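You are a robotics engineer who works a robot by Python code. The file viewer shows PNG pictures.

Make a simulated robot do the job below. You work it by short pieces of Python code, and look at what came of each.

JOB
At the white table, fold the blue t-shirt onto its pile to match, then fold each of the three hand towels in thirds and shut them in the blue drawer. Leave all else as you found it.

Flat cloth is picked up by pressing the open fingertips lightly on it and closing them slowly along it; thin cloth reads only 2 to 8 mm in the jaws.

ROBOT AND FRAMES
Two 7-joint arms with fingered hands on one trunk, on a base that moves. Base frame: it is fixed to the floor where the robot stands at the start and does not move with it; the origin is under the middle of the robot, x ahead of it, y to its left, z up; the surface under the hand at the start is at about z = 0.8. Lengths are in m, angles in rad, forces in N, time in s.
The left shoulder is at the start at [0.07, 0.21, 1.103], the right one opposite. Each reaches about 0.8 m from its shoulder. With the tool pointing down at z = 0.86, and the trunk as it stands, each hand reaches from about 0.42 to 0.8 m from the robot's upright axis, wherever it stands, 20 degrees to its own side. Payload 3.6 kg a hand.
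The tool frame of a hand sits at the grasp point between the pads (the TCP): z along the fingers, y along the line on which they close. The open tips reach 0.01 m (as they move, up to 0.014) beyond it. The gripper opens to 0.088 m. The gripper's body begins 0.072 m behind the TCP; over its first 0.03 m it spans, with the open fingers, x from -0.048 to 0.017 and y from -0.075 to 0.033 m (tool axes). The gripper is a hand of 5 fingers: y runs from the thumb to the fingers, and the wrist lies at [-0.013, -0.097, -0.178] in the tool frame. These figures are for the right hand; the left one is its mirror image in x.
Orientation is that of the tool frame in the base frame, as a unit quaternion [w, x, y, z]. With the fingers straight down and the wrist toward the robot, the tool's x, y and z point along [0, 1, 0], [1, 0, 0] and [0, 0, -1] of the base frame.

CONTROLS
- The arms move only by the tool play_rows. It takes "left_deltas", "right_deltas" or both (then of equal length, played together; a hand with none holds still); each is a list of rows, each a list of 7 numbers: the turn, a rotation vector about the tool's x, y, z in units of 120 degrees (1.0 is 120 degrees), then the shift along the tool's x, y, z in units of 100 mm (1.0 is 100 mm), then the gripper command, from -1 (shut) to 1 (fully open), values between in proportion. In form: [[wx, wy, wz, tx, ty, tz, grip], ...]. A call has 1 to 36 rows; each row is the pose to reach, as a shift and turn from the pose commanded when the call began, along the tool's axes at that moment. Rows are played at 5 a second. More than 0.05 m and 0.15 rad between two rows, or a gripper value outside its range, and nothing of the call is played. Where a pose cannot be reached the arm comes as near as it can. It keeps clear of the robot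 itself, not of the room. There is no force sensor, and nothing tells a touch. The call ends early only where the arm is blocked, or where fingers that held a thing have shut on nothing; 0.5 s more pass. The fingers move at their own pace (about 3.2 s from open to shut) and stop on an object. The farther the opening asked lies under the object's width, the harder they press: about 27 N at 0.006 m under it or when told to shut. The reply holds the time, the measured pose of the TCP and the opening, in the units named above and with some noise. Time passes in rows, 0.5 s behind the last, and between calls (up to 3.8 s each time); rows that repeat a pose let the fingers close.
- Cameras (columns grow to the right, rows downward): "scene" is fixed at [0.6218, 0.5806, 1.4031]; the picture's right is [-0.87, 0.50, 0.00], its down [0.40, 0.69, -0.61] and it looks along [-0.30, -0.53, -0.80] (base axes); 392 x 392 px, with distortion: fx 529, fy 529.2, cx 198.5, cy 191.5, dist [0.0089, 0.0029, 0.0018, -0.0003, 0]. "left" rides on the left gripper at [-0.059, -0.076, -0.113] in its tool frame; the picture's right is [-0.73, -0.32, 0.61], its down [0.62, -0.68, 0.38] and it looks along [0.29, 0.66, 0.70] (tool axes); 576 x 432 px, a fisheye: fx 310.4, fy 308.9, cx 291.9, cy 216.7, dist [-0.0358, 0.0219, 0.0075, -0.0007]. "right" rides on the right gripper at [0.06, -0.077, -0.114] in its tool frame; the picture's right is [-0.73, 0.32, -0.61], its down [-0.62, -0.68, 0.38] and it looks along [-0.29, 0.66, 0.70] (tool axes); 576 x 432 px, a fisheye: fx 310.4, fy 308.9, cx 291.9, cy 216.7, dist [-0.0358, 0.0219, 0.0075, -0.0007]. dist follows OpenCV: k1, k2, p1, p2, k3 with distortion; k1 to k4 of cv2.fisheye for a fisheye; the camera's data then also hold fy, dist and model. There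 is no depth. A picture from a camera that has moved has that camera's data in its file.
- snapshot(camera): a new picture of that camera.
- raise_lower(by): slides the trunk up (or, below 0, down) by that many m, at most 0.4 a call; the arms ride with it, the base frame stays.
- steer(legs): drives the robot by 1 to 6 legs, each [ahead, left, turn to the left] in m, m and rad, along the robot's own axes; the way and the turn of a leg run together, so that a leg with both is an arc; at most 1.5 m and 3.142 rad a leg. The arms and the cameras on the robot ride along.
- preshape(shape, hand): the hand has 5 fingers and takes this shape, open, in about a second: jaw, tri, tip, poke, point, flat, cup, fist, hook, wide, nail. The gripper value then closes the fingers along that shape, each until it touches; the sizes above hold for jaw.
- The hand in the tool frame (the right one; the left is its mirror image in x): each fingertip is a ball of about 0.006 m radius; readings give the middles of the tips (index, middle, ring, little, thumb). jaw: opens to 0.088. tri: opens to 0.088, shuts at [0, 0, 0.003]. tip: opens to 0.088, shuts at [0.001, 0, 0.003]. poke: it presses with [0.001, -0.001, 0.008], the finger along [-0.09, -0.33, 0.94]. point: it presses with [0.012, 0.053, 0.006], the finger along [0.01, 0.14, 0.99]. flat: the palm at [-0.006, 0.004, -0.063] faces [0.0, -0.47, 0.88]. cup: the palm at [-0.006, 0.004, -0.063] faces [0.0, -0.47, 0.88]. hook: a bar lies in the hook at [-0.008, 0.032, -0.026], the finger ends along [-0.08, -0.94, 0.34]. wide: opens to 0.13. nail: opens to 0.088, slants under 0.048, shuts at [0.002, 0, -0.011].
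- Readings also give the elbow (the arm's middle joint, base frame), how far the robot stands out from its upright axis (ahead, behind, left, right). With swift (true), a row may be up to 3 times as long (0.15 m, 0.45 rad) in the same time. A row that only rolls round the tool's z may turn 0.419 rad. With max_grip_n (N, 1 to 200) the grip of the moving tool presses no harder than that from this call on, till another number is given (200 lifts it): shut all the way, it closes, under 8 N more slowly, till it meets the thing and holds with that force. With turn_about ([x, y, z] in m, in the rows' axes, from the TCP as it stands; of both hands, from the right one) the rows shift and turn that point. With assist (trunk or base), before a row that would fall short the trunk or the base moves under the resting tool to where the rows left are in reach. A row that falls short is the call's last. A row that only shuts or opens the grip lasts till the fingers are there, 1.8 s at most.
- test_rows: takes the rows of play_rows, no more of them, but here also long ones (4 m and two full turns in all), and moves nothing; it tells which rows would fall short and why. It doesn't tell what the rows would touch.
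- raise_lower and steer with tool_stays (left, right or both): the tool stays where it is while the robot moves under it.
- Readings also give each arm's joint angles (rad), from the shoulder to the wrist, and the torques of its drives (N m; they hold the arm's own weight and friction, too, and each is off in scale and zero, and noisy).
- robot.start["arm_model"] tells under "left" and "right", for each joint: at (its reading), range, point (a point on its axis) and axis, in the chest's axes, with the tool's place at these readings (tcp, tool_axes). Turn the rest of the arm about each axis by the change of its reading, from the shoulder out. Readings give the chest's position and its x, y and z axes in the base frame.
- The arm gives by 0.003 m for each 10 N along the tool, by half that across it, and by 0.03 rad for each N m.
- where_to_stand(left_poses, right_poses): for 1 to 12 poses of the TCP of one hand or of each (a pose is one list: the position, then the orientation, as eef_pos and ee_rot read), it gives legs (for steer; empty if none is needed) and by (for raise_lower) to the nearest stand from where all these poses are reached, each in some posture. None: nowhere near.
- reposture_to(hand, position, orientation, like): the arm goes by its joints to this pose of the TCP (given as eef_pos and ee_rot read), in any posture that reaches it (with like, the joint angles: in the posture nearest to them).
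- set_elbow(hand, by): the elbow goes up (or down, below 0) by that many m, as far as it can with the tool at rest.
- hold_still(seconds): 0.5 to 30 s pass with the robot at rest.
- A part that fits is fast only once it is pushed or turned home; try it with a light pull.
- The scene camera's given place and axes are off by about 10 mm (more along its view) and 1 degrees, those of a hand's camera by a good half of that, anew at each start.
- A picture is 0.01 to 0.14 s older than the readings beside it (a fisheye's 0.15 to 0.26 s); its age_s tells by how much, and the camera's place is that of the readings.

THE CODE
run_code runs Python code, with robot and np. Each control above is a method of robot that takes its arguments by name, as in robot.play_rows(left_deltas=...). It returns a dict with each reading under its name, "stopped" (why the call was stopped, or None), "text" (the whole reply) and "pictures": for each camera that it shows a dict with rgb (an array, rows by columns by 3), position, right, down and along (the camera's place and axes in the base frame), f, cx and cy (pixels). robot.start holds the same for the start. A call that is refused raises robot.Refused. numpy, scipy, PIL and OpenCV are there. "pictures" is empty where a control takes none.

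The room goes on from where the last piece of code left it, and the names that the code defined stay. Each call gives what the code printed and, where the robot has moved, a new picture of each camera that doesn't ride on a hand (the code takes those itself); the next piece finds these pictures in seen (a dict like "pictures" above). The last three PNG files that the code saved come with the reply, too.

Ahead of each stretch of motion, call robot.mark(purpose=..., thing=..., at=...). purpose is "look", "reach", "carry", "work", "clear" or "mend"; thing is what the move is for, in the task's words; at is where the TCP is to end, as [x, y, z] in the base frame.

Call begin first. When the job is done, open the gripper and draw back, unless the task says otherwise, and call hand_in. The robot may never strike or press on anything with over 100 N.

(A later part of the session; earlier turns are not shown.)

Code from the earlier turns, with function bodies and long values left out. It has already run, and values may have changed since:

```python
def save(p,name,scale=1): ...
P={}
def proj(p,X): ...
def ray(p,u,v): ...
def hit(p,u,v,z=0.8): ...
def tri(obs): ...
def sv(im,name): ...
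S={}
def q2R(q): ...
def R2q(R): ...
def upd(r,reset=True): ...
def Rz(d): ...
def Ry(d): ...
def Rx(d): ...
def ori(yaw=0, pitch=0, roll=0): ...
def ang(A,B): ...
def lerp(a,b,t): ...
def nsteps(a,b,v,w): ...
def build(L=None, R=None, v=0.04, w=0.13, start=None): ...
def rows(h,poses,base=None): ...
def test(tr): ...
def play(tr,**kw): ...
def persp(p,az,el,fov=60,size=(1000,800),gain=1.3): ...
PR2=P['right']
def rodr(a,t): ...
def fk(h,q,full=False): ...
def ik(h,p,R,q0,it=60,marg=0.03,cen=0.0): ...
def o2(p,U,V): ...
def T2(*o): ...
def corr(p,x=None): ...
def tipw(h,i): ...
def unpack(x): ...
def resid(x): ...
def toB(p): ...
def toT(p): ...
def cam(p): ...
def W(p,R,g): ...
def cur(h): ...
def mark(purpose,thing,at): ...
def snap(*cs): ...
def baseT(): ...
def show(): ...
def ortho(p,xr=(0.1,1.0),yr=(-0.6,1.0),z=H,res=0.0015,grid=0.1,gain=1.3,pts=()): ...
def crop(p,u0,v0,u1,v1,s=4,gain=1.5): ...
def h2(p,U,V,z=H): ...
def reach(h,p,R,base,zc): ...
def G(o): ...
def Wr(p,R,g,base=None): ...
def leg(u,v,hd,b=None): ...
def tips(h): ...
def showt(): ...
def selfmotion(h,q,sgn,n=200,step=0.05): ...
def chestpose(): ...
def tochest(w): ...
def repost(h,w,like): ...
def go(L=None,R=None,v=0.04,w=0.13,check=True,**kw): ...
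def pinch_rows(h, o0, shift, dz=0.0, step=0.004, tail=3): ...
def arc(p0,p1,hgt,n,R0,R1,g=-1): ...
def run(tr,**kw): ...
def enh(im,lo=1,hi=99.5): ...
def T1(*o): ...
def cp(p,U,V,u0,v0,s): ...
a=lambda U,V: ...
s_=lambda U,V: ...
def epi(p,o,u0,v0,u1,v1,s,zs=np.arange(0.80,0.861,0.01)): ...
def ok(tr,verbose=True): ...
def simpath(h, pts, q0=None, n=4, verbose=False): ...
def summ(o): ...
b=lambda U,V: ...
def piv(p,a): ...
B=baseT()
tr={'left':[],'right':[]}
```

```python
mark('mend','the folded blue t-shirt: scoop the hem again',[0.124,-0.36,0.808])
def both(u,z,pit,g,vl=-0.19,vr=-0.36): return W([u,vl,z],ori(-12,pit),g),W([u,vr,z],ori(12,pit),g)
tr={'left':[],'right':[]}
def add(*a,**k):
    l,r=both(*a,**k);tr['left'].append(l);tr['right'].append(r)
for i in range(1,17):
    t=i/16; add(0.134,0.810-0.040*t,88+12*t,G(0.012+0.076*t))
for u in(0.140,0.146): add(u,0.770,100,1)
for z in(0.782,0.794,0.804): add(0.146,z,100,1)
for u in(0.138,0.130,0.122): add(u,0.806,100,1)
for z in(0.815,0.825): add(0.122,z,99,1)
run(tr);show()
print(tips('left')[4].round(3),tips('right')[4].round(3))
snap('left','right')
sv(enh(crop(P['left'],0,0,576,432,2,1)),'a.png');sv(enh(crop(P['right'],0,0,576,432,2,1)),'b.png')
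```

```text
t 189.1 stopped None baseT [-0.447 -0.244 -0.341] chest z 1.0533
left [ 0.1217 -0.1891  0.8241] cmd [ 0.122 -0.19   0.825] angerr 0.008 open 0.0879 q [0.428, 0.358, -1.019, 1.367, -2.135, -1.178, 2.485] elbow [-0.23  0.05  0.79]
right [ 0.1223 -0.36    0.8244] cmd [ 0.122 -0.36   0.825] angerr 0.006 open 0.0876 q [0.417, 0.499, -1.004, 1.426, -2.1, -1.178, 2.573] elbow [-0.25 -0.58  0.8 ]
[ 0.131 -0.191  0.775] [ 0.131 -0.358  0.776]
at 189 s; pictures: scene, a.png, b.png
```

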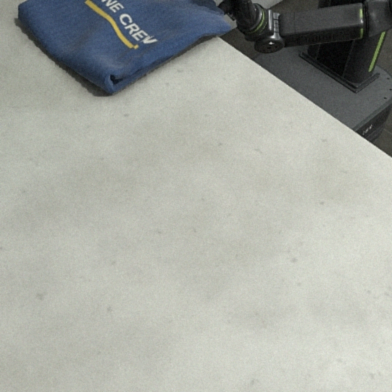

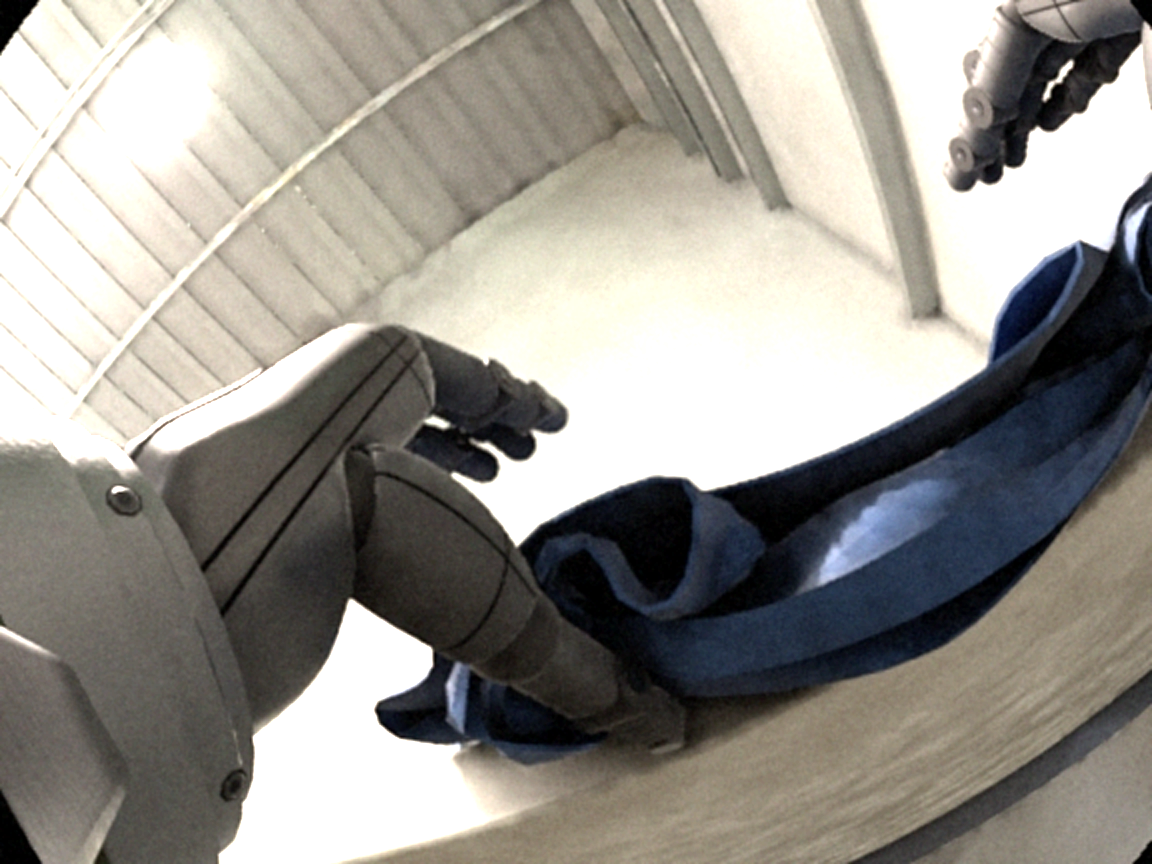

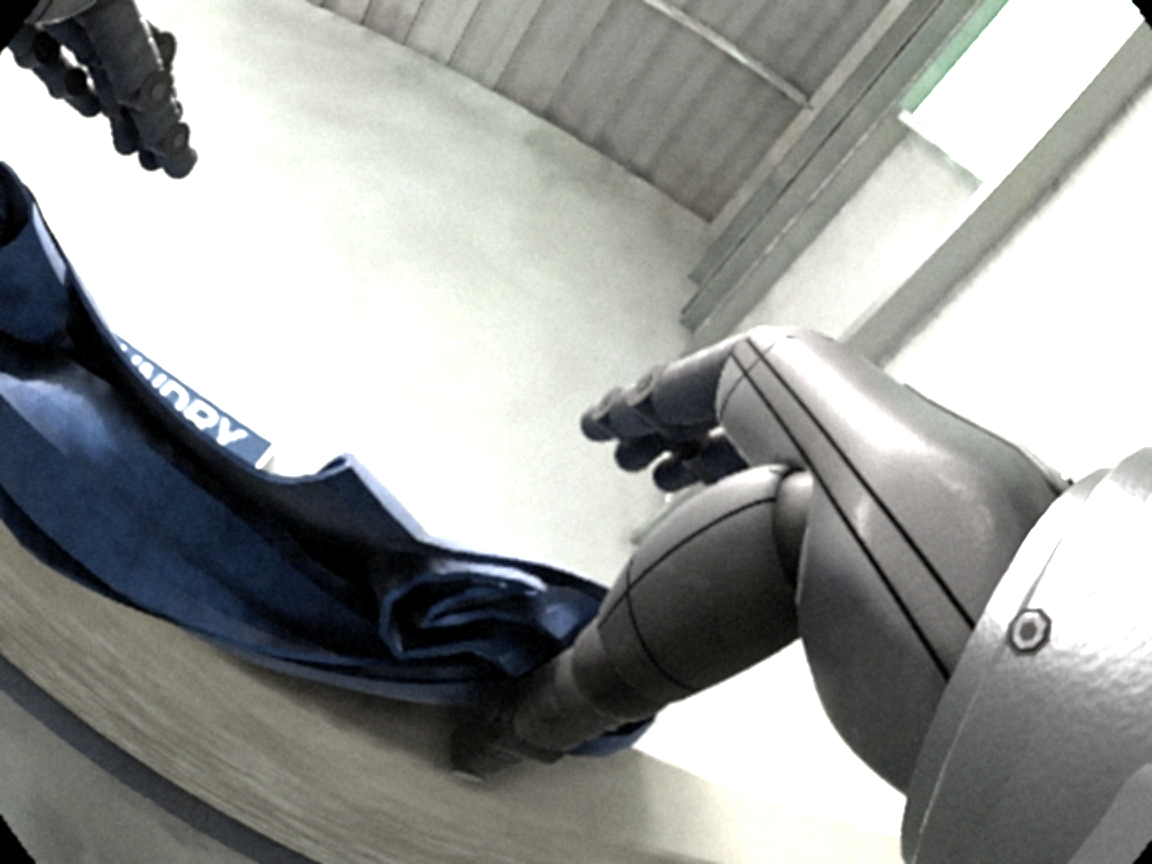

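```python
mark('work','clamp the folded blue t-shirt',[0.129,-0.36,0.812])
tr={'left':[],'right':[]}
for i in range(1,22):
    o=max(0.088-0.005*i,0); t=min(i/17,1); o_=o if o>0.012 else 0
    add(0.122+0.008*t,0.825-0.012*t,99-9*t,G(o_))
run(tr,max_grip_n=20);show();print(S['left_fingertips'],S['right_fingertips'])
snap('left','right')
sv(enh(crop(P['left'],0,0,576,432,2,1)),'a.png');sv(enh(crop(P['right'],0,0,576,432,2,1)),'b.png')
```

```text
t 193.9 stopped None baseT [-0.447 -0.244 -0.341] chest z 1.0533
left [ 0.1296 -0.1888  0.8126] cmd [ 0.13  -0.19   0.813] angerr 0.007 open 0.0041 q [0.393, 0.391, -0.984, 1.471, -2.009, -1.011, 2.384] elbow [-0.24  0.06  0.79]
right [ 0.1304 -0.3594  0.8124] cmd [ 0.13  -0.36   0.813] angerr 0.005 open 0.0191 q [0.391, 0.536, -0.977, 1.517, -1.984, -1.018, 2.48] elbow [-0.25 -0.59  0.8 ]
[[-0.0008, 0.0079, 0.003], [0.0105, 0.0068, 0.0029], [0.0242, 0.0039, 0.0019], [0.0362, 0.0029, -0.0098], [-0.0003, -0.0081, 0.0003]] [[0.0047, 0.0288, 0.0055], [-0.0114, 0.0058, 0.0056], [-0.0229, 0.0159, 0.0006], [-0.036, 0.0183, -0.0096], [0.0053, 0.0049, -0.0029]]
at 194 s; pictures: scene, a.png, b.png
```

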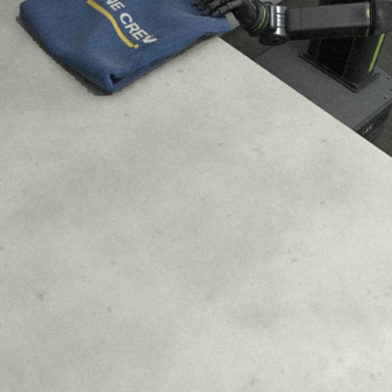

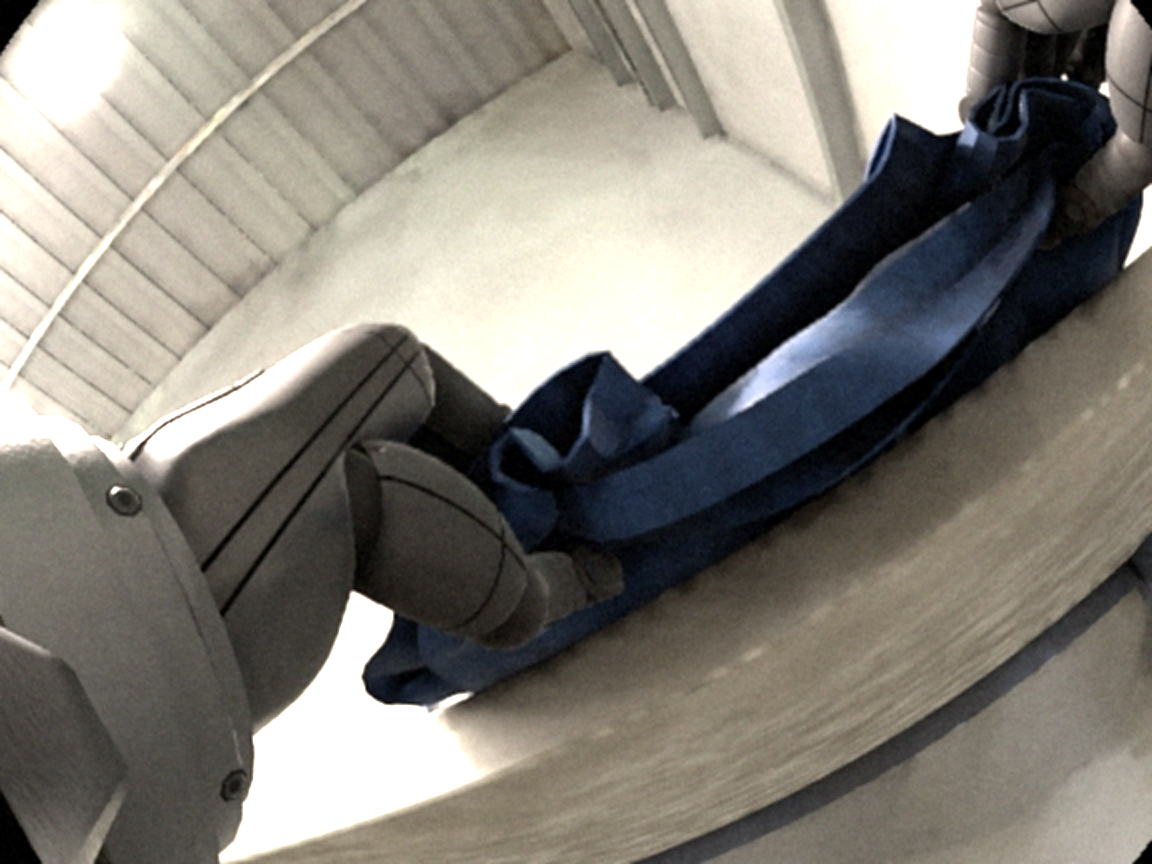

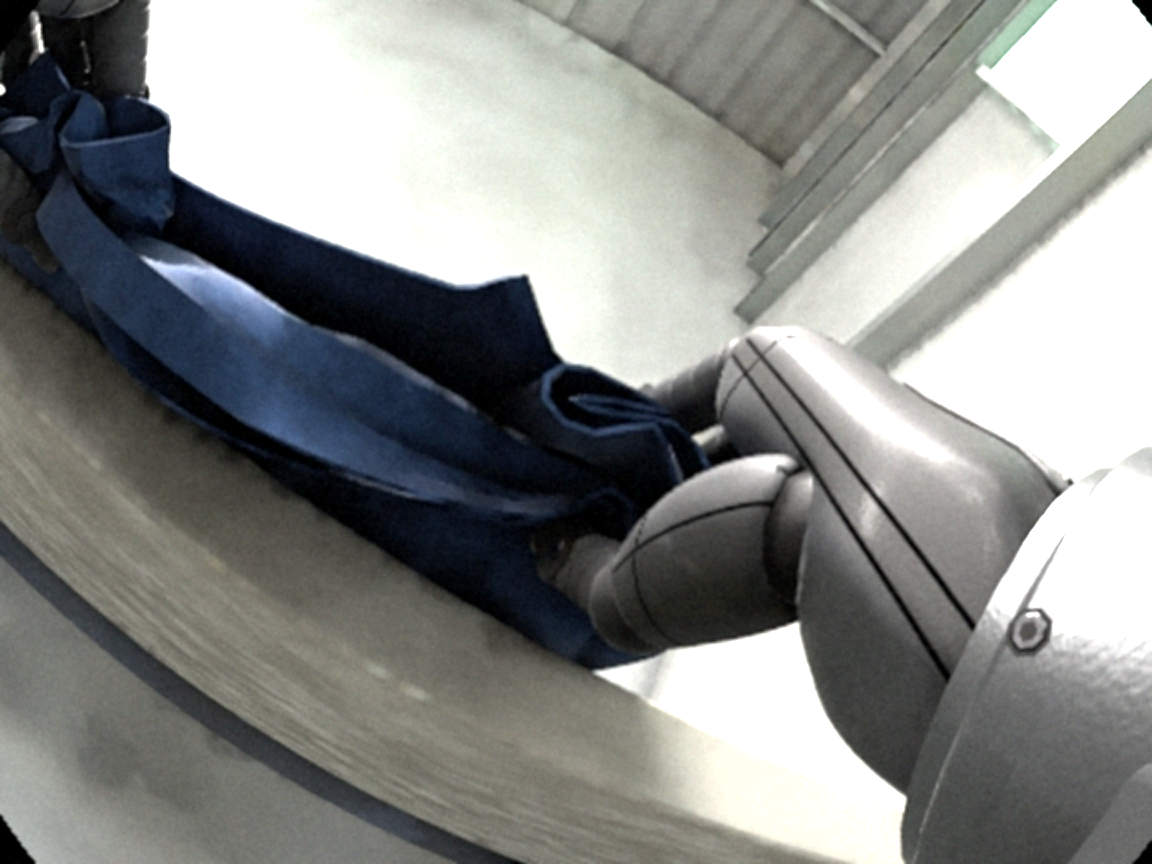

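```python
mark('carry','the folded blue t-shirt to its pile',[0.80,-0.655,1.19])
l1,r1=both(0.135,0.85,88,-1);l2,r2=both(0.23,1.04,72,-1,-0.188,-0.362)
go([l1,l2],[r1,r2],v=[0.012,0.03]);show();print(S['left_fingertips'],S['right_fingertips'])
upd(robot.raise_lower(by=0.17));show()
snap('left','right','scene')
sv(enh(crop(P['left'],0,0,576,432,2,1)),'a.png');sv(enh(crop(P['right'],0,0,576,432,2,1)),'b.png')
```

```text
t 197.3 stopped None baseT [-0.447 -0.244 -0.341] chest z 1.0525
left [ 0.2287 -0.1863  1.0399] cmd [ 0.23  -0.188  1.04 ] angerr 0.008 open 0.0017 q [0.848, 0.403, -0.764, 1.791, -0.56, -0.693, 1.182] elbow [-0.14  0.07  0.88]
right [ 0.2312 -0.3613  1.0384] cmd [ 0.23  -0.362  1.04 ] angerr 0.005 open 0.018 q [0.897, 0.606, -0.824, 1.815, -0.517, -0.639, 1.349] elbow [-0.16 -0.61  0.9 ]
[[-0.0058, 0.007, 0.0038], [0.0086, 0.0076, 0.0034], [0.0241, 0.0023, 0.0014], [0.0345, 0.0011, -0.0102], [-0.0017, -0.0078, 0.0022]] [[0.0052, 0.03, 0.0063], [-0.0119, 0.0044, 0.0045], [-0.0228, 0.0165, 0.0019], [-0.036, 0.0183, -0.0096], [0.0059, 0.0063, -0.0035]]
t 200.1 stopped None baseT [-0.447 -0.244 -0.341] chest z 1.2233
left [ 0.2297 -0.1868  1.2085] cmd [ 0.2297 -0.1868  1.2085] angerr 0.000 open 0.0017 q [0.845, 0.401, -0.764, 1.789, -0.567, -0.689, 1.187] elbow [-0.14  0.07  1.05]
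right [ 0.2318 -0.3618  1.2078] cmd [ 0.2318 -0.3618  1.2078] angerr 0.000 open 0.018 q [0.902, 0.613, -0.836, 1.815, -0.525, -0.644, 1.367] elbow [-0.16 -0.61  1.08]
at 200 s; pictures: scene, a.png, b.png
```

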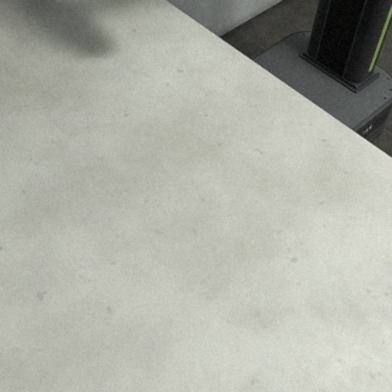

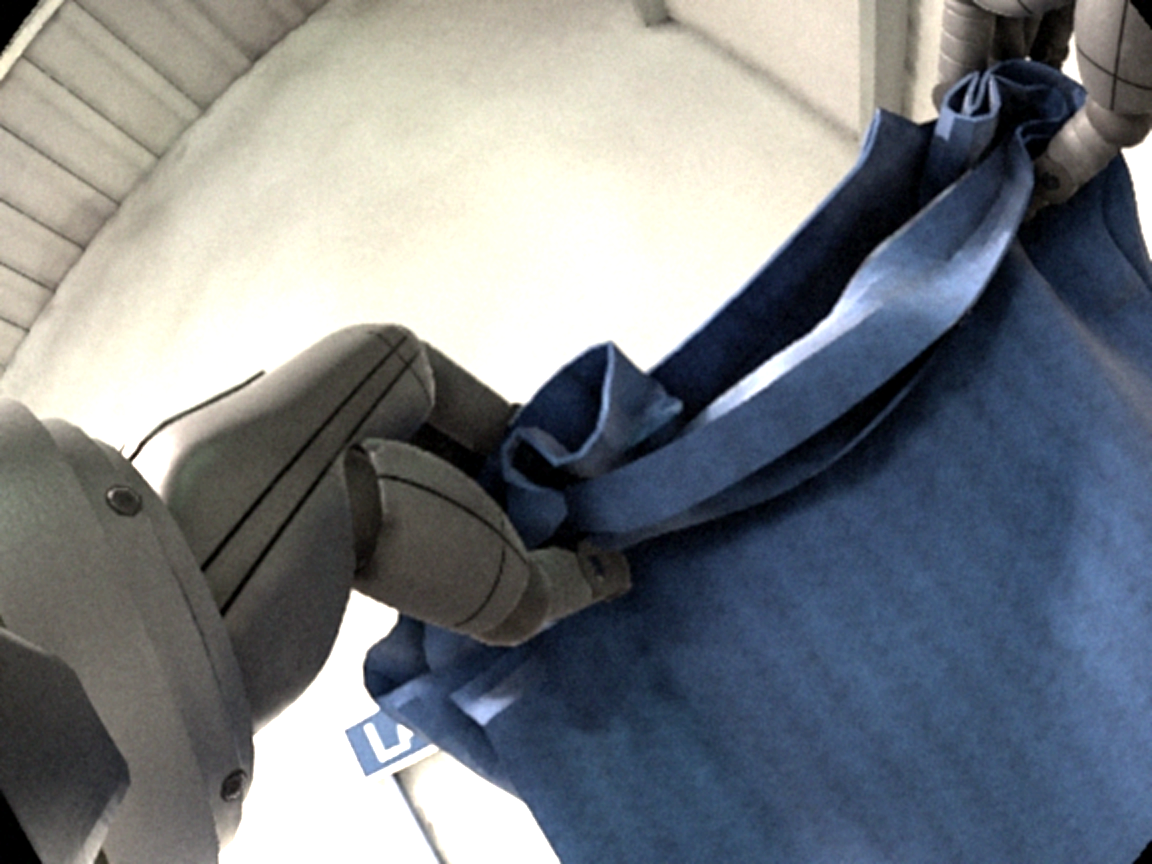

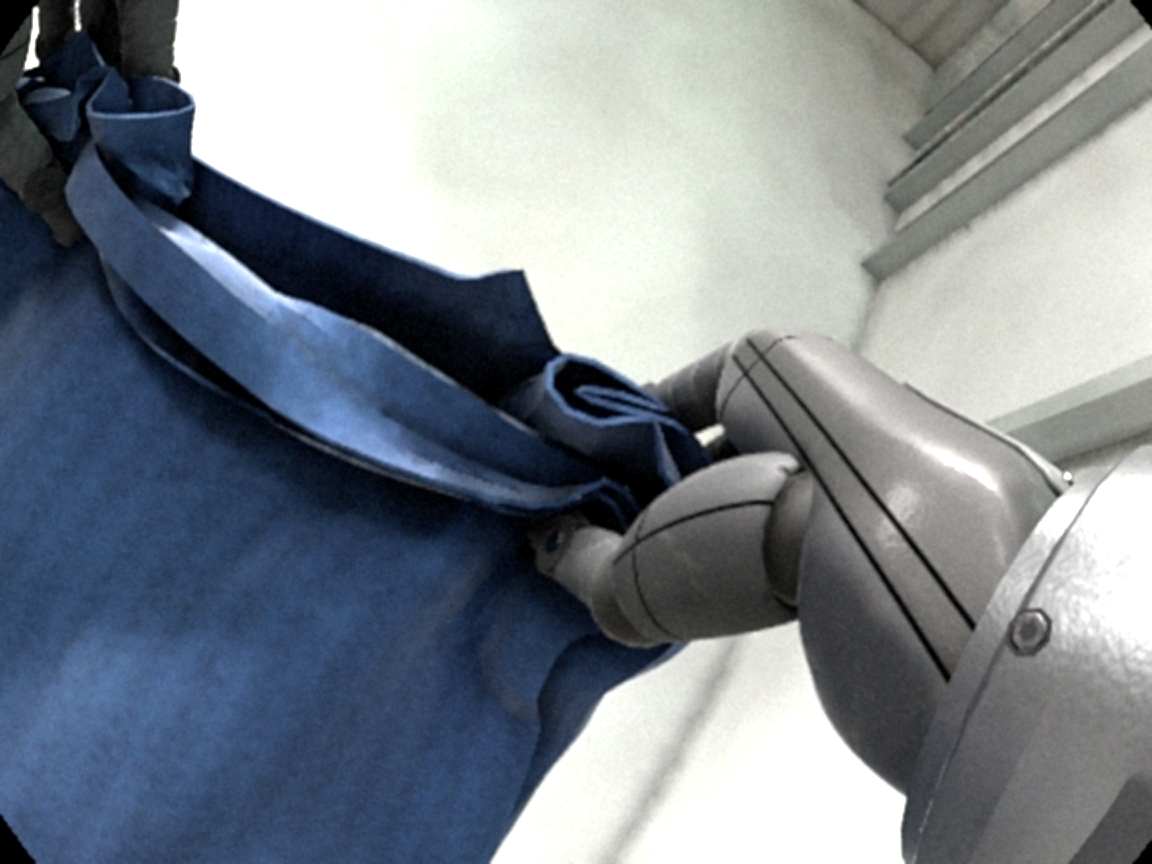

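```python
for B in((0.02,-0.26,-12),(0.02,-0.26,-8),(0.02,-0.29,-10)):
  for zc in(1.22,):
    for h,v,y in(('left',-0.492,-20),('right',-0.664,0)):
        o=simpath(h,[([0.70,v+0.1,1.2],ori(y,70),B,zc),([0.805,v,1.17],ori(y,62),B,zc),([0.80,v,1.12],ori(y,60),B,zc),([0.68,v,1.0],ori(y,58),B,zc),([0.558,v,0.885],ori(y,58),B,zc)],S[h+'_joint angles'])
        print(B,h,summ(o),[x[1][3].round(2) for x in o],[x[2].round(2).tolist() for x in o[2:]])
```

```text
(0.02, -0.26, -12) left ok ok ok ok ok [np.float64(1.6), np.float64(0.37), np.float64(0.32), np.float64(1.1), np.float64(1.18)] [[0.39, -0.23, 1.16], [0.36, -0.15, 1.03], [0.28, -0.14, 0.96]]
(0.02, -0.26, -12) right ok ok ok ok ok [np.float64(1.54), np.float64(0.46), np.float64(0.44), np.float64(1.24), np.float64(1.43)] [[0.32, -0.6, 1.14], [0.19, -0.66, 1.01], [0.08, -0.61, 0.94]]
(0.02, -0.26, -8) left ok 0.013 0.038 0.086 0.112 [np.float64(1.52), np.float64(0.2), np.float64(0.06), np.float64(0.06), np.float64(0.06)] [[0.37, -0.23, 1.19], [0.34, -0.23, 1.1], [0.28, -0.23, 1.02]]
(0.02, -0.26, -8) right ok ok ok ok ok [np.float64(1.62), np.float64(0.7), np.float64(0.69), np.float64(1.32), np.float64(1.48)] [[0.31, -0.63, 1.12], [0.19, -0.66, 1.01], [0.07, -0.61, 0.94]]
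(0.02, -0.29, -10) left ok ok ok ok ok [np.float64(1.64), np.float64(0.58), np.float64(0.56), np.float64(1.18), np.float64(1.27)] [[0.39, -0.22, 1.14], [0.35, -0.15, 1.02], [0.27, -0.14, 0.95]]
(0.02, -0.29, -10) right ok ok ok ok ok [np.float64(1.61), np.float64(0.73), np.float64(0.72), np.float64(1.35), np.float64(1.51)] [[0.31, -0.64, 1.11], [0.19, -0.68, 1.0], [0.07, -0.62, 0.93]]
at 200 s; pictures: none, as the robot has not moved
```

```python
upd(robot.steer(legs=[leg(0.015,-0.285,-11)]));show();print(S['stands out'])
tr=build([W([0.80,-0.492,1.19],ori(-20,60),-1)],[W([0.80,-0.665,1.19],ori(0,60),-1)],v=0.018)
t2=build([W([0.80,-0.492,1.19],ori(-20,60),-1),W([0.80,-0.492,1.12],ori(-20,60),-1),W([0.68,-0.492,1.0],ori(-20,58),-1),W([0.558,-0.492,0.885],ori(-20,58),-1)],
 [W([0.80,-0.665,1.19],ori(0,60),-1),W([0.80,-0.665,1.12],ori(0,60),-1),W([0.68,-0.665,1.0],ori(0,58),-1),W([0.558,-0.665,0.885],ori(0,58),-1)],v=0.03)
if ok(t2):
    play(tr);show();print(S['stands out'])
snap('left','right')
save(P['left'],'a.png',2);save(P['right'],'b.png',2)
```

```text
t 205.9 stopped None baseT [  0.022  -0.285 -10.883] chest z 1.2233
left [ 0.6916 -0.355   1.2094] cmd [ 0.6916 -0.355   1.2094] angerr 0.000 open 0.0017 q [0.846, 0.403, -0.764, 1.789, -0.565, -0.691, 1.185] elbow [ 0.38 -0.04  1.05]
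right [ 0.6609 -0.5275  1.2084] cmd [ 0.6609 -0.5275  1.2084] angerr 0.000 open 0.018 q [0.904, 0.613, -0.836, 1.817, -0.524, -0.644, 1.365] elbow [ 0.23 -0.7   1.08]
[0.7, 0.27, 0.38, 0.45]
t 209.6 stopped None baseT [  0.022  -0.285 -10.883] chest z 1.2237
left [ 0.7986 -0.4918  1.1909] cmd [ 0.8   -0.492  1.19 ] angerr 0.007 open 0.0017 q [1.274, -0.086, -0.927, 0.796, -0.581, -0.543, 1.358] elbow [ 0.41 -0.2   1.15]
right [ 0.7994 -0.6645  1.1906] cmd [ 0.8   -0.665  1.19 ] angerr 0.003 open 0.018 q [1.321, 0.466, -1.033, 0.836, -0.195, -0.082, 1.3] elbow [ 0.3  -0.67  1.17]
[0.86, 0.27, 0.27, 0.4]
at 210 s; pictures: scene, a.png, b.png
```

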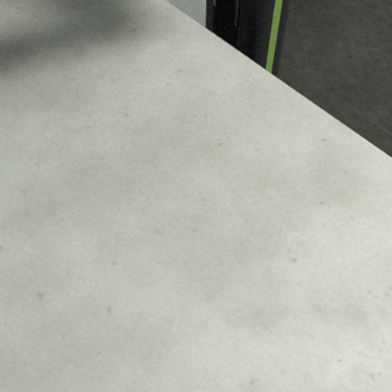

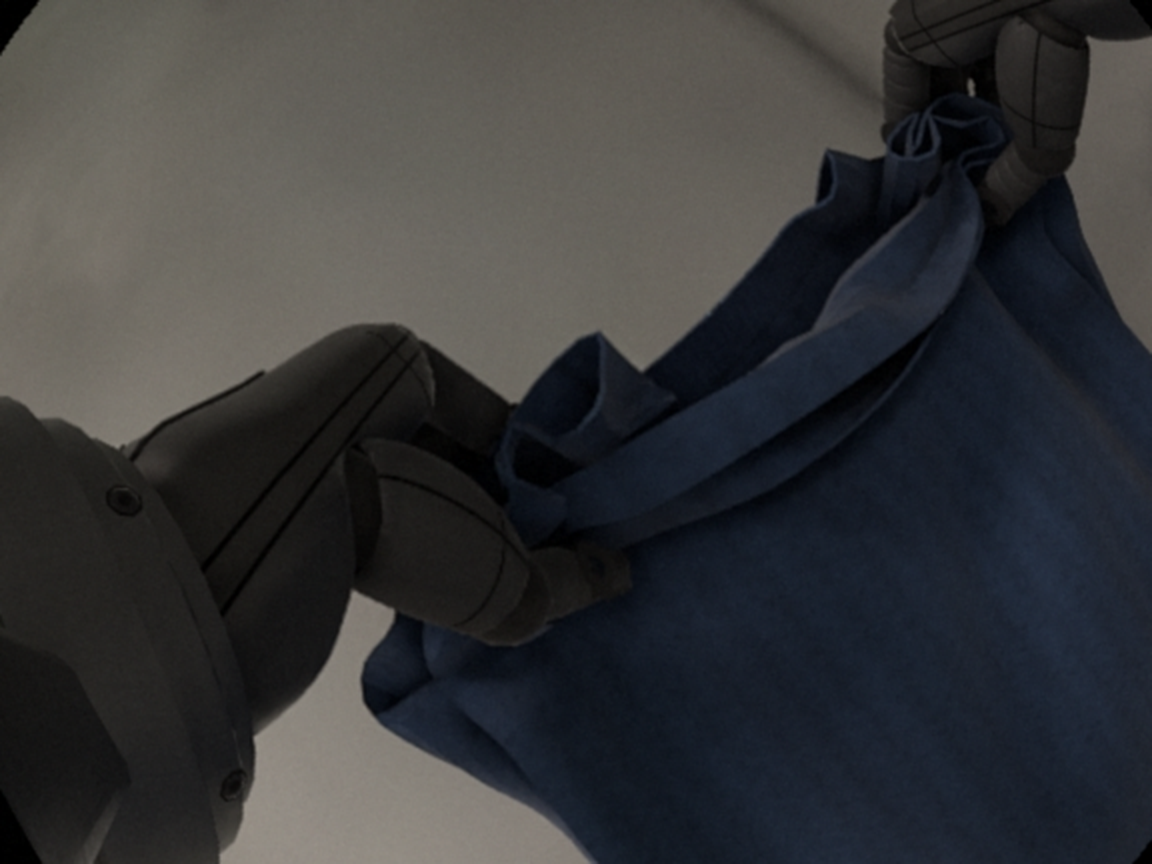

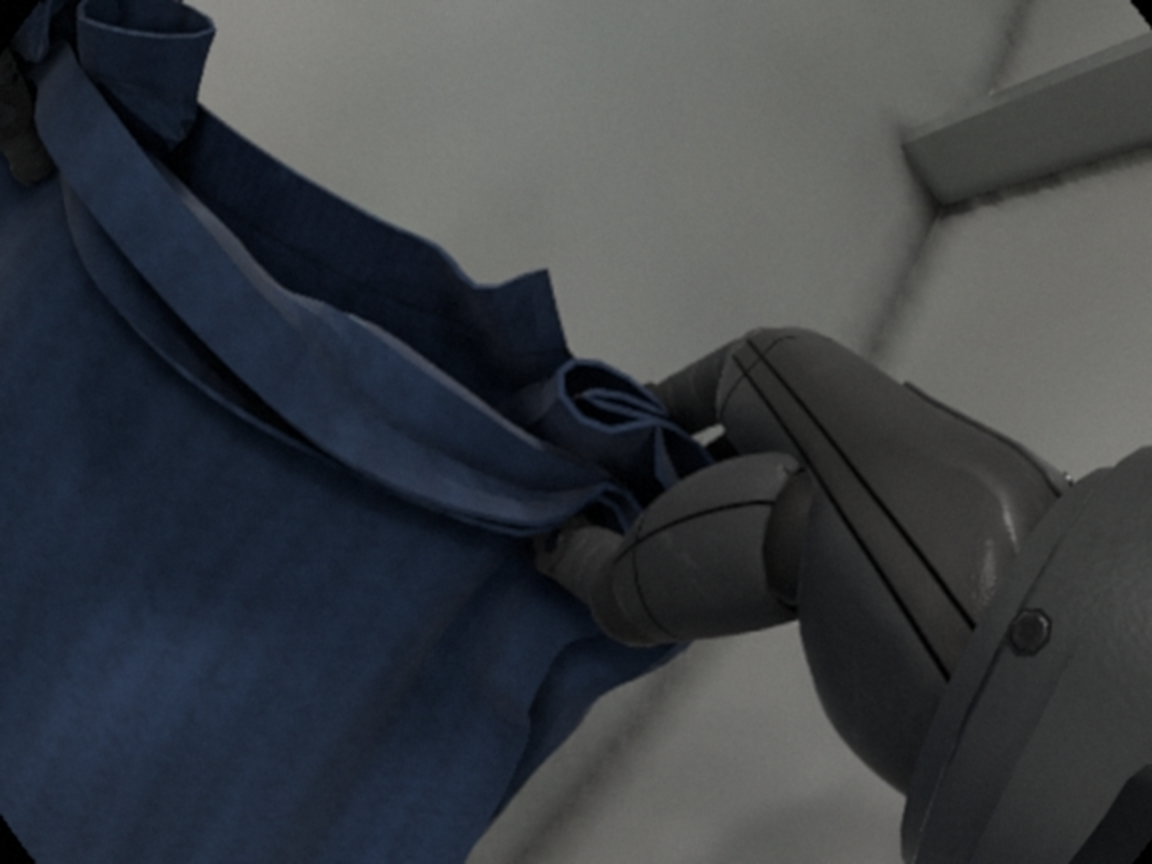

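```python
mark('carry','the folded blue t-shirt onto its pile',[0.556,-0.665,0.888])
pts=[(0.812,1.165,60),(0.812,1.138,60),(0.775,1.105,60),(0.70,1.058,60),(0.63,0.995,60),(0.578,0.928,59),(0.557,0.889,58)]
go([W([u,-0.492,z],ori(-18,p),-1) for u,z,p in pts],[W([u,-0.665,z],ori(0,p),-1) for u,z,p in pts],v=[0.01,0.008,0.012,0.018,0.018,0.018,0.012]);show();print(S['stands out'])
snap('left','right')
sv(enh(crop(P['left'],0,0,576,432,2,1)),'a.png');sv(enh(crop(P['right'],0,0,576,432,2,1)),'b.png')
```

```text
t 217.8 stopped None baseT [  0.022  -0.285 -10.883] chest z 1.2235
left [ 0.5562 -0.4912  0.8901] cmd [ 0.557 -0.492  0.889] angerr 0.003 open 0.0017 q [0.689, 0.068, -1.496, 1.292, -1.045, -1.199, 1.845] elbow [ 0.32 -0.14  0.99]
right [ 0.5568 -0.6642  0.8893] cmd [ 0.557 -0.665  0.889] angerr 0.002 open 0.0177 q [0.04, 0.347, -0.037, 1.52, -0.656, 0.208, 1.011] elbow [ 0.07 -0.62  0.94]
[0.63, 0.27, 0.27, 0.38]
at 218 s; pictures: scene, a.png, b.png
```

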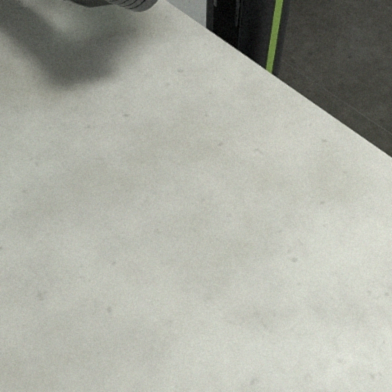

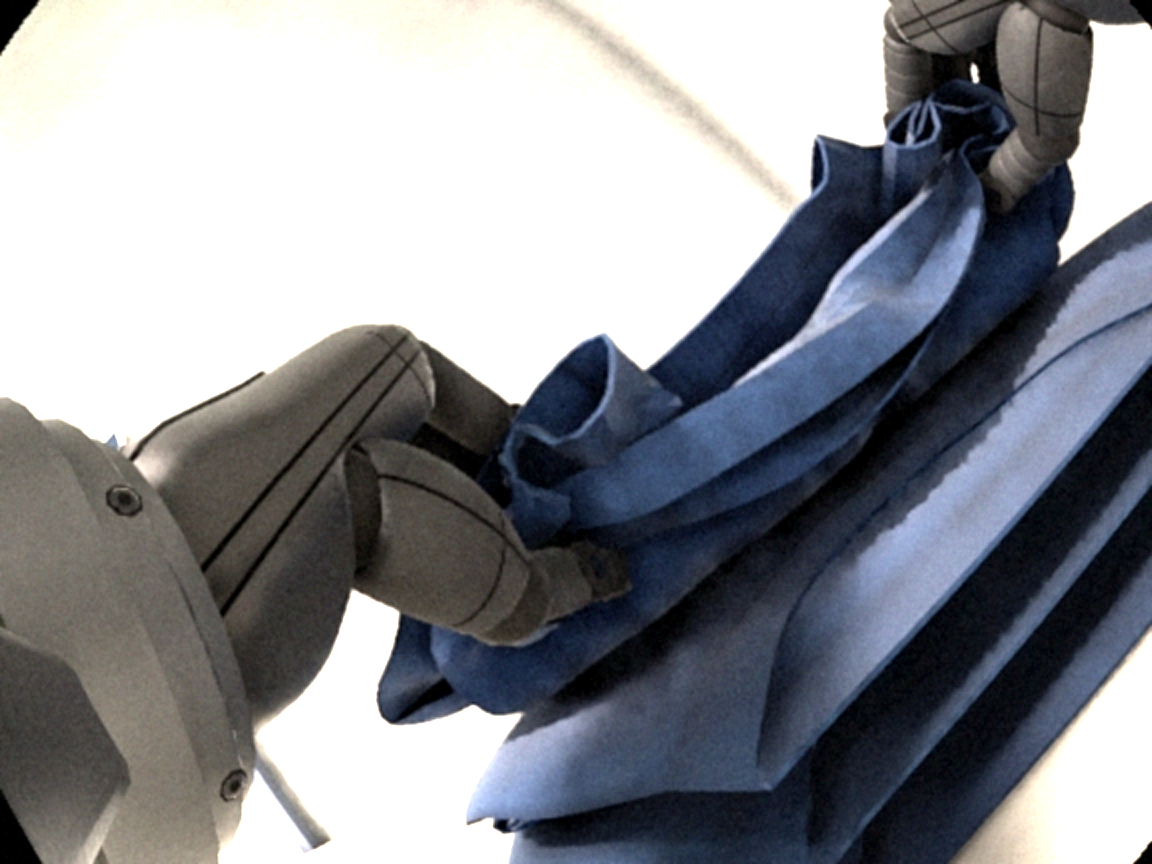

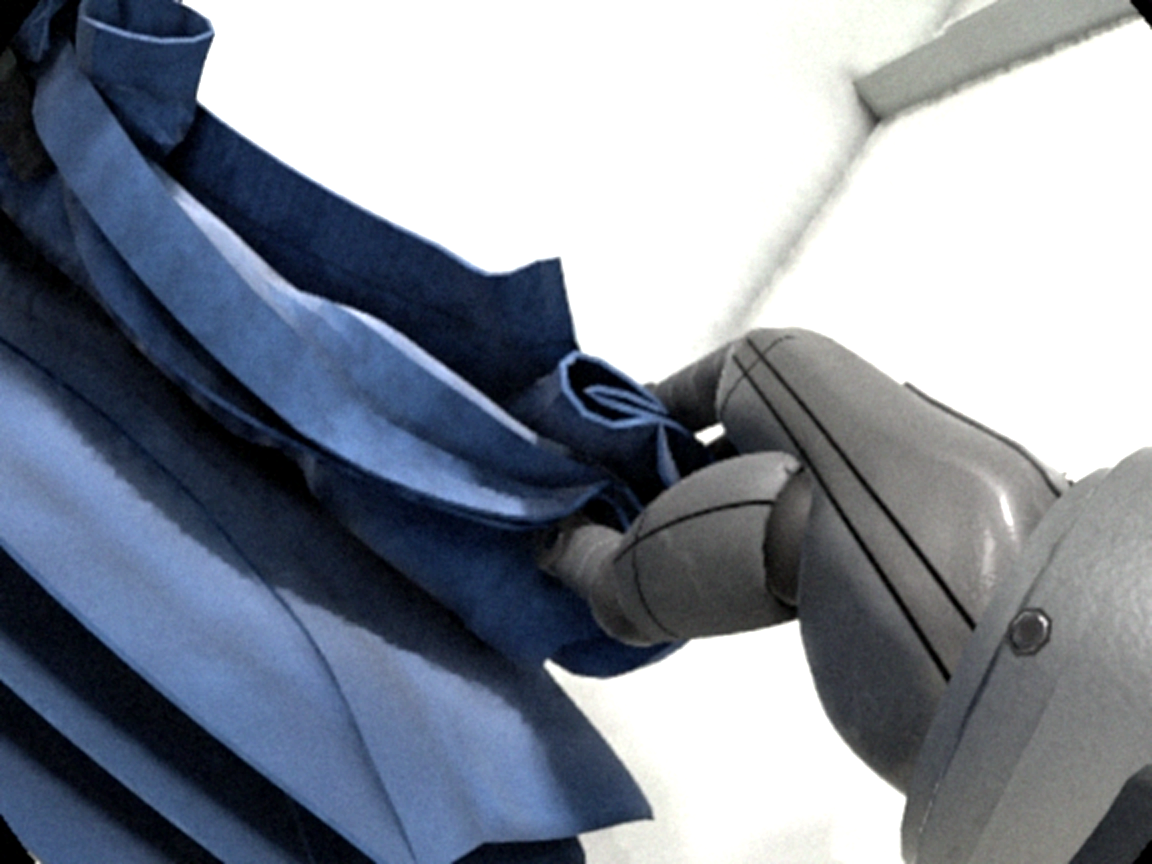

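```python
mark('clear','the blue t-shirt on its pile',[0.44,-0.66,1.02])
def b2(u,z,p,g,vl=-0.492,vr=-0.665,yl=-18,yr=0): return W([u,vl,z],ori(yl,p),g),W([u,vr,z],ori(yr,p),g)
seq=[b2(0.548,0.882,60,-1),b2(0.552,0.893,62,G(0.05)),b2(0.555,0.899,62,G(0.06)),b2(0.465,0.895,62,G(0.06),-0.47,-0.66),b2(0.455,0.96,45,G(0.05),-0.46,-0.65)]
tr=build([s[0] for s in seq],[s[1] for s in seq],v=[0.006,0.0015,0.003,0.013,0.03])
run(tr);show();print(S['stands out'])
snap('left','right')
sv(enh(crop(P['left'],0,0,576,432,2,1)),'a.png');sv(enh(crop(P['right'],0,0,576,432,2,1)),'b.png')
```

```text
t 223.3 stopped None baseT [  0.022  -0.285 -10.883] chest z 1.2236
left [ 0.4534 -0.4591  0.9607] cmd [ 0.455 -0.46   0.96 ] angerr 0.003 open 0.0447 q [0.328, 0.112, -1.176, 1.948, -0.909, -1.265, 1.121] elbow [ 0.24 -0.11  0.94]
right [ 0.4541 -0.6492  0.9601] cmd [ 0.455 -0.65   0.96 ] angerr 0.007 open 0.0513 q [-0.281, 0.93, -0.138, 2.168, -0.358, -0.387, 1.192] elbow [-0.02 -0.74  1.04]
[0.53, 0.27, 0.29, 0.53]
at 223 s; pictures: scene, a.png, b.png
```

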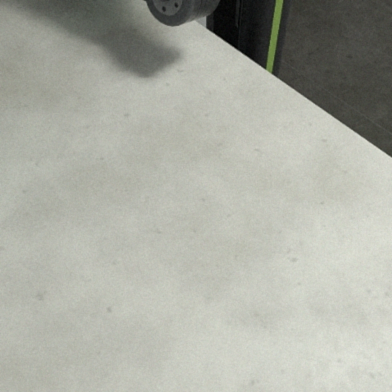

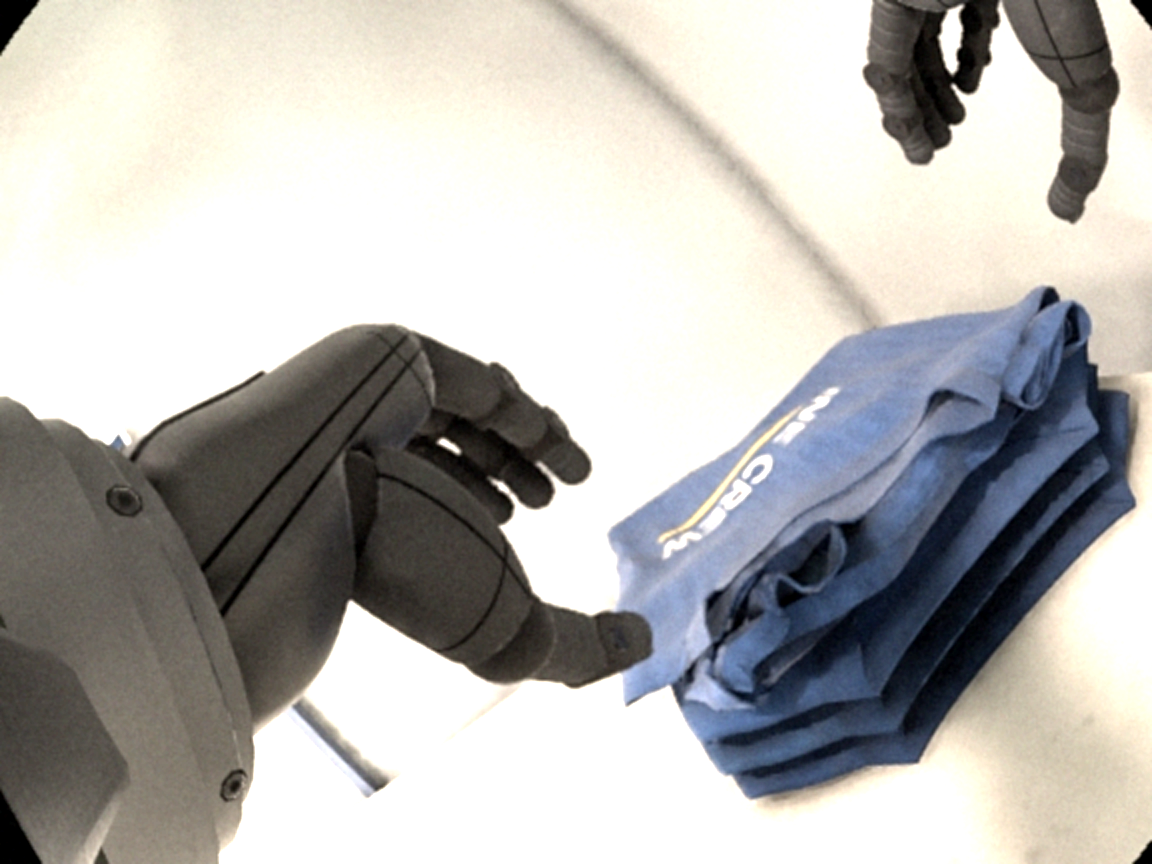

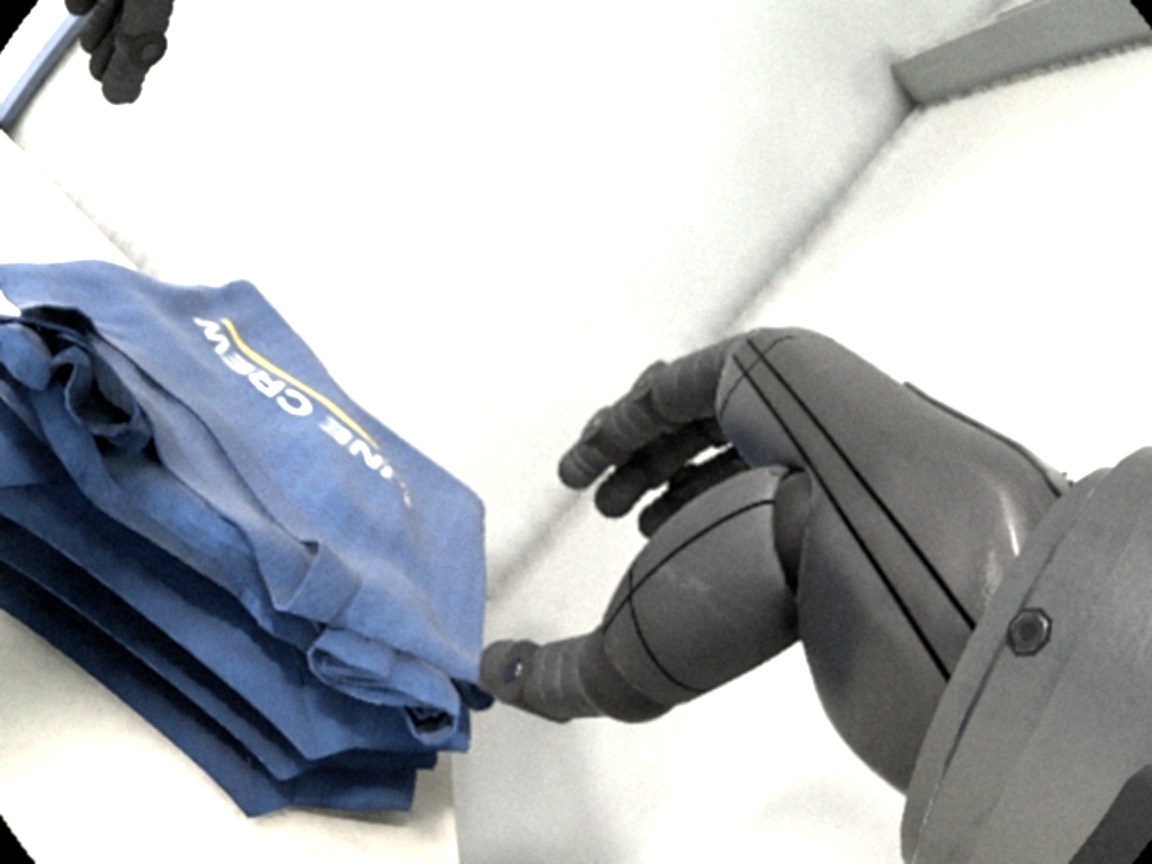

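```python
mark('look','the blue t-shirt on its pile',[0.53,-0.40,1.06])
upd(robot.steer(legs=[leg(0.0,-0.15,-20)]));show();print(S['stands out'])
go([W([0.54,-0.42,1.06],ori(-15,0),G(0.04))],[W([0.47,-0.64,1.04],ori(-20,10),G(0.04))]);show();print(S['stands out'])
snap('left','right')
sv(enh(crop(P['left'],0,0,576,432,2,1)),'a.png');sv(enh(crop(P['right'],0,0,576,432,2,1)),'b.png')
sv(np.hstack([ortho(P[c],xr=(0.42,0.92),yr=(-0.78,-0.35),res=0.0007,z=0.872,gain=2,grid=0.05) for c in('left','right')]),'c.png')
```

```text
t 225.1 stopped None baseT [-3.0000e-03 -1.5000e-01 -2.0051e+01] chest z 1.2236
left [ 0.3999 -0.3893  0.9608] cmd [ 0.3999 -0.3893  0.9608] angerr 0.000 open 0.0502 q [0.328, 0.112, -1.178, 1.946, -0.913, -1.265, 1.122] elbow [ 0.24 -0.01  0.94]
right [ 0.3706 -0.5772  0.9607] cmd [ 0.3706 -0.5772  0.9607] angerr 0.000 open 0.0516 q [-0.281, 0.93, -0.138, 2.168, -0.358, -0.384, 1.19] elbow [-0.11 -0.59  1.04]
[0.53, 0.27, 0.29, 0.53]
left hand would fall short: row 3, 4, 5, 6, 7 (row 3: the arm would meet the robot's body; short by 0.009 m and 0.035 rad; another posture of the arm reaches the last pose; with assist the robot looks for a place from which the rows are in reach)
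left fingertips at the last pose, as now bent (base frame): [[0.645, -0.309, 1.056], [0.646, -0.295, 1.057], [0.648, -0.281, 1.06], [0.648, -0.269, 1.069], [0.583, -0.3, 1.057]]
right fingertips at the last pose, as now bent (base frame): [[0.622, -0.531, 1.042], [0.62, -0.544, 1.042], [0.619, -0.558, 1.045], [0.614, -0.57, 1.053], [0.561, -0.527, 1.031]]
Traceback (most recent call last):
  File "code83", line 4, in <module>
    go([W([0.54,-0.42,1.06],ori(-15,0),G(0.04))],[W([0.47,-0.64,1.04],ori(-20,10),G(0.04))]);show();print(S['stands out'])
    ~~^^^^^^^^^^^^^^^^^^^^^^^^^^^^^^^^^^^^^^^^^^^^^^^^^^^^^^^^^^^^^^^^^^^^^^^^^^^^^^^^^^^^^^
  File "code25", line 12, in go
    print(r['text']); raise RuntimeError('not reachable, nothing moved')
                      ^^^^^^^^^^^^^^^^^^^^^^^^^^^^^^^^^^^^^^^^^^^^^^^^^^
RuntimeError: not reachable, nothing moved
at 225 s; pictures: scene
```

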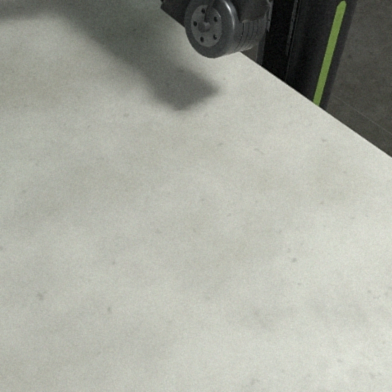

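```python
tr=build([W([0.56,-0.33,1.06],ori(-30,5),G(0.04))],[W([0.50,-0.64,1.06],ori(-20,5),G(0.04))])
if ok(tr):
    play(tr);show();print(S['stands out'])
    snap('left','right')
    sv(enh(crop(P['left'],0,0,576,432,2,1)),'a.png');sv(enh(crop(P['right'],0,0,576,432,2,1)),'b.png')
    sv(np.hstack([ortho(P[c],xr=(0.42,0.92),yr=(-0.78,-0.35),res=0.0007,z=0.872,gain=2,grid=0.05) for c in('left','right')]),'c.png')
```

```text
left hand would fall short: row 4, 5, 6 (row 4: the arm would meet the robot's body; short by 0.026 m and 0.087 rad; another posture of the arm reaches the last pose; with assist the robot looks for a place from which the rows are in reach)
at 225 s; pictures: scene
```

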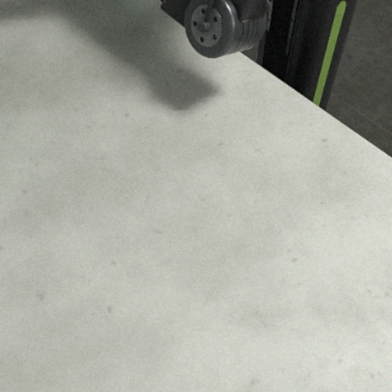

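```python
tr=build(R=[W([0.53,-0.655,1.07],ori(-25,0),G(0.04))])
if ok(tr):
    play(tr);show();print(S['stands out'])
    snap('left','right')
    sv(enh(crop(P['left'],0,0,576,432,2,1)),'a.png');sv(enh(crop(P['right'],0,0,576,432,2,1)),'b.png')
    sv(np.hstack([ortho(p,xr=(0.42,0.92),yr=(-0.78,-0.35),res=0.0007,z=z,gain=2,grid=0.05) for p,z in((cam(PR2),0.851),(P['right'],0.874))]),'c.png')
```

```text
t 227.0 stopped None baseT [-3.0000e-03 -1.5000e-01 -2.0051e+01] chest z 1.2234
left [ 0.3997 -0.3906  0.9606] cmd [ 0.3999 -0.3893  0.9608] angerr 0.002 open 0.0502 q [0.326, 0.11, -1.18, 1.95, -0.916, -1.267, 1.121] elbow [ 0.24 -0.01  0.94]
right [ 0.5295 -0.6558  1.0695] cmd [ 0.53  -0.655  1.07 ] angerr 0.008 open 0.0397 q [1.237, 0.705, -0.899, 1.312, 0.876, -1.36, 0.513] elbow [ 0.16 -0.63  1.16]
[0.73, 0.27, 0.28, 0.47]
at 227 s; pictures: scene, a.png, b.png, c.png
```

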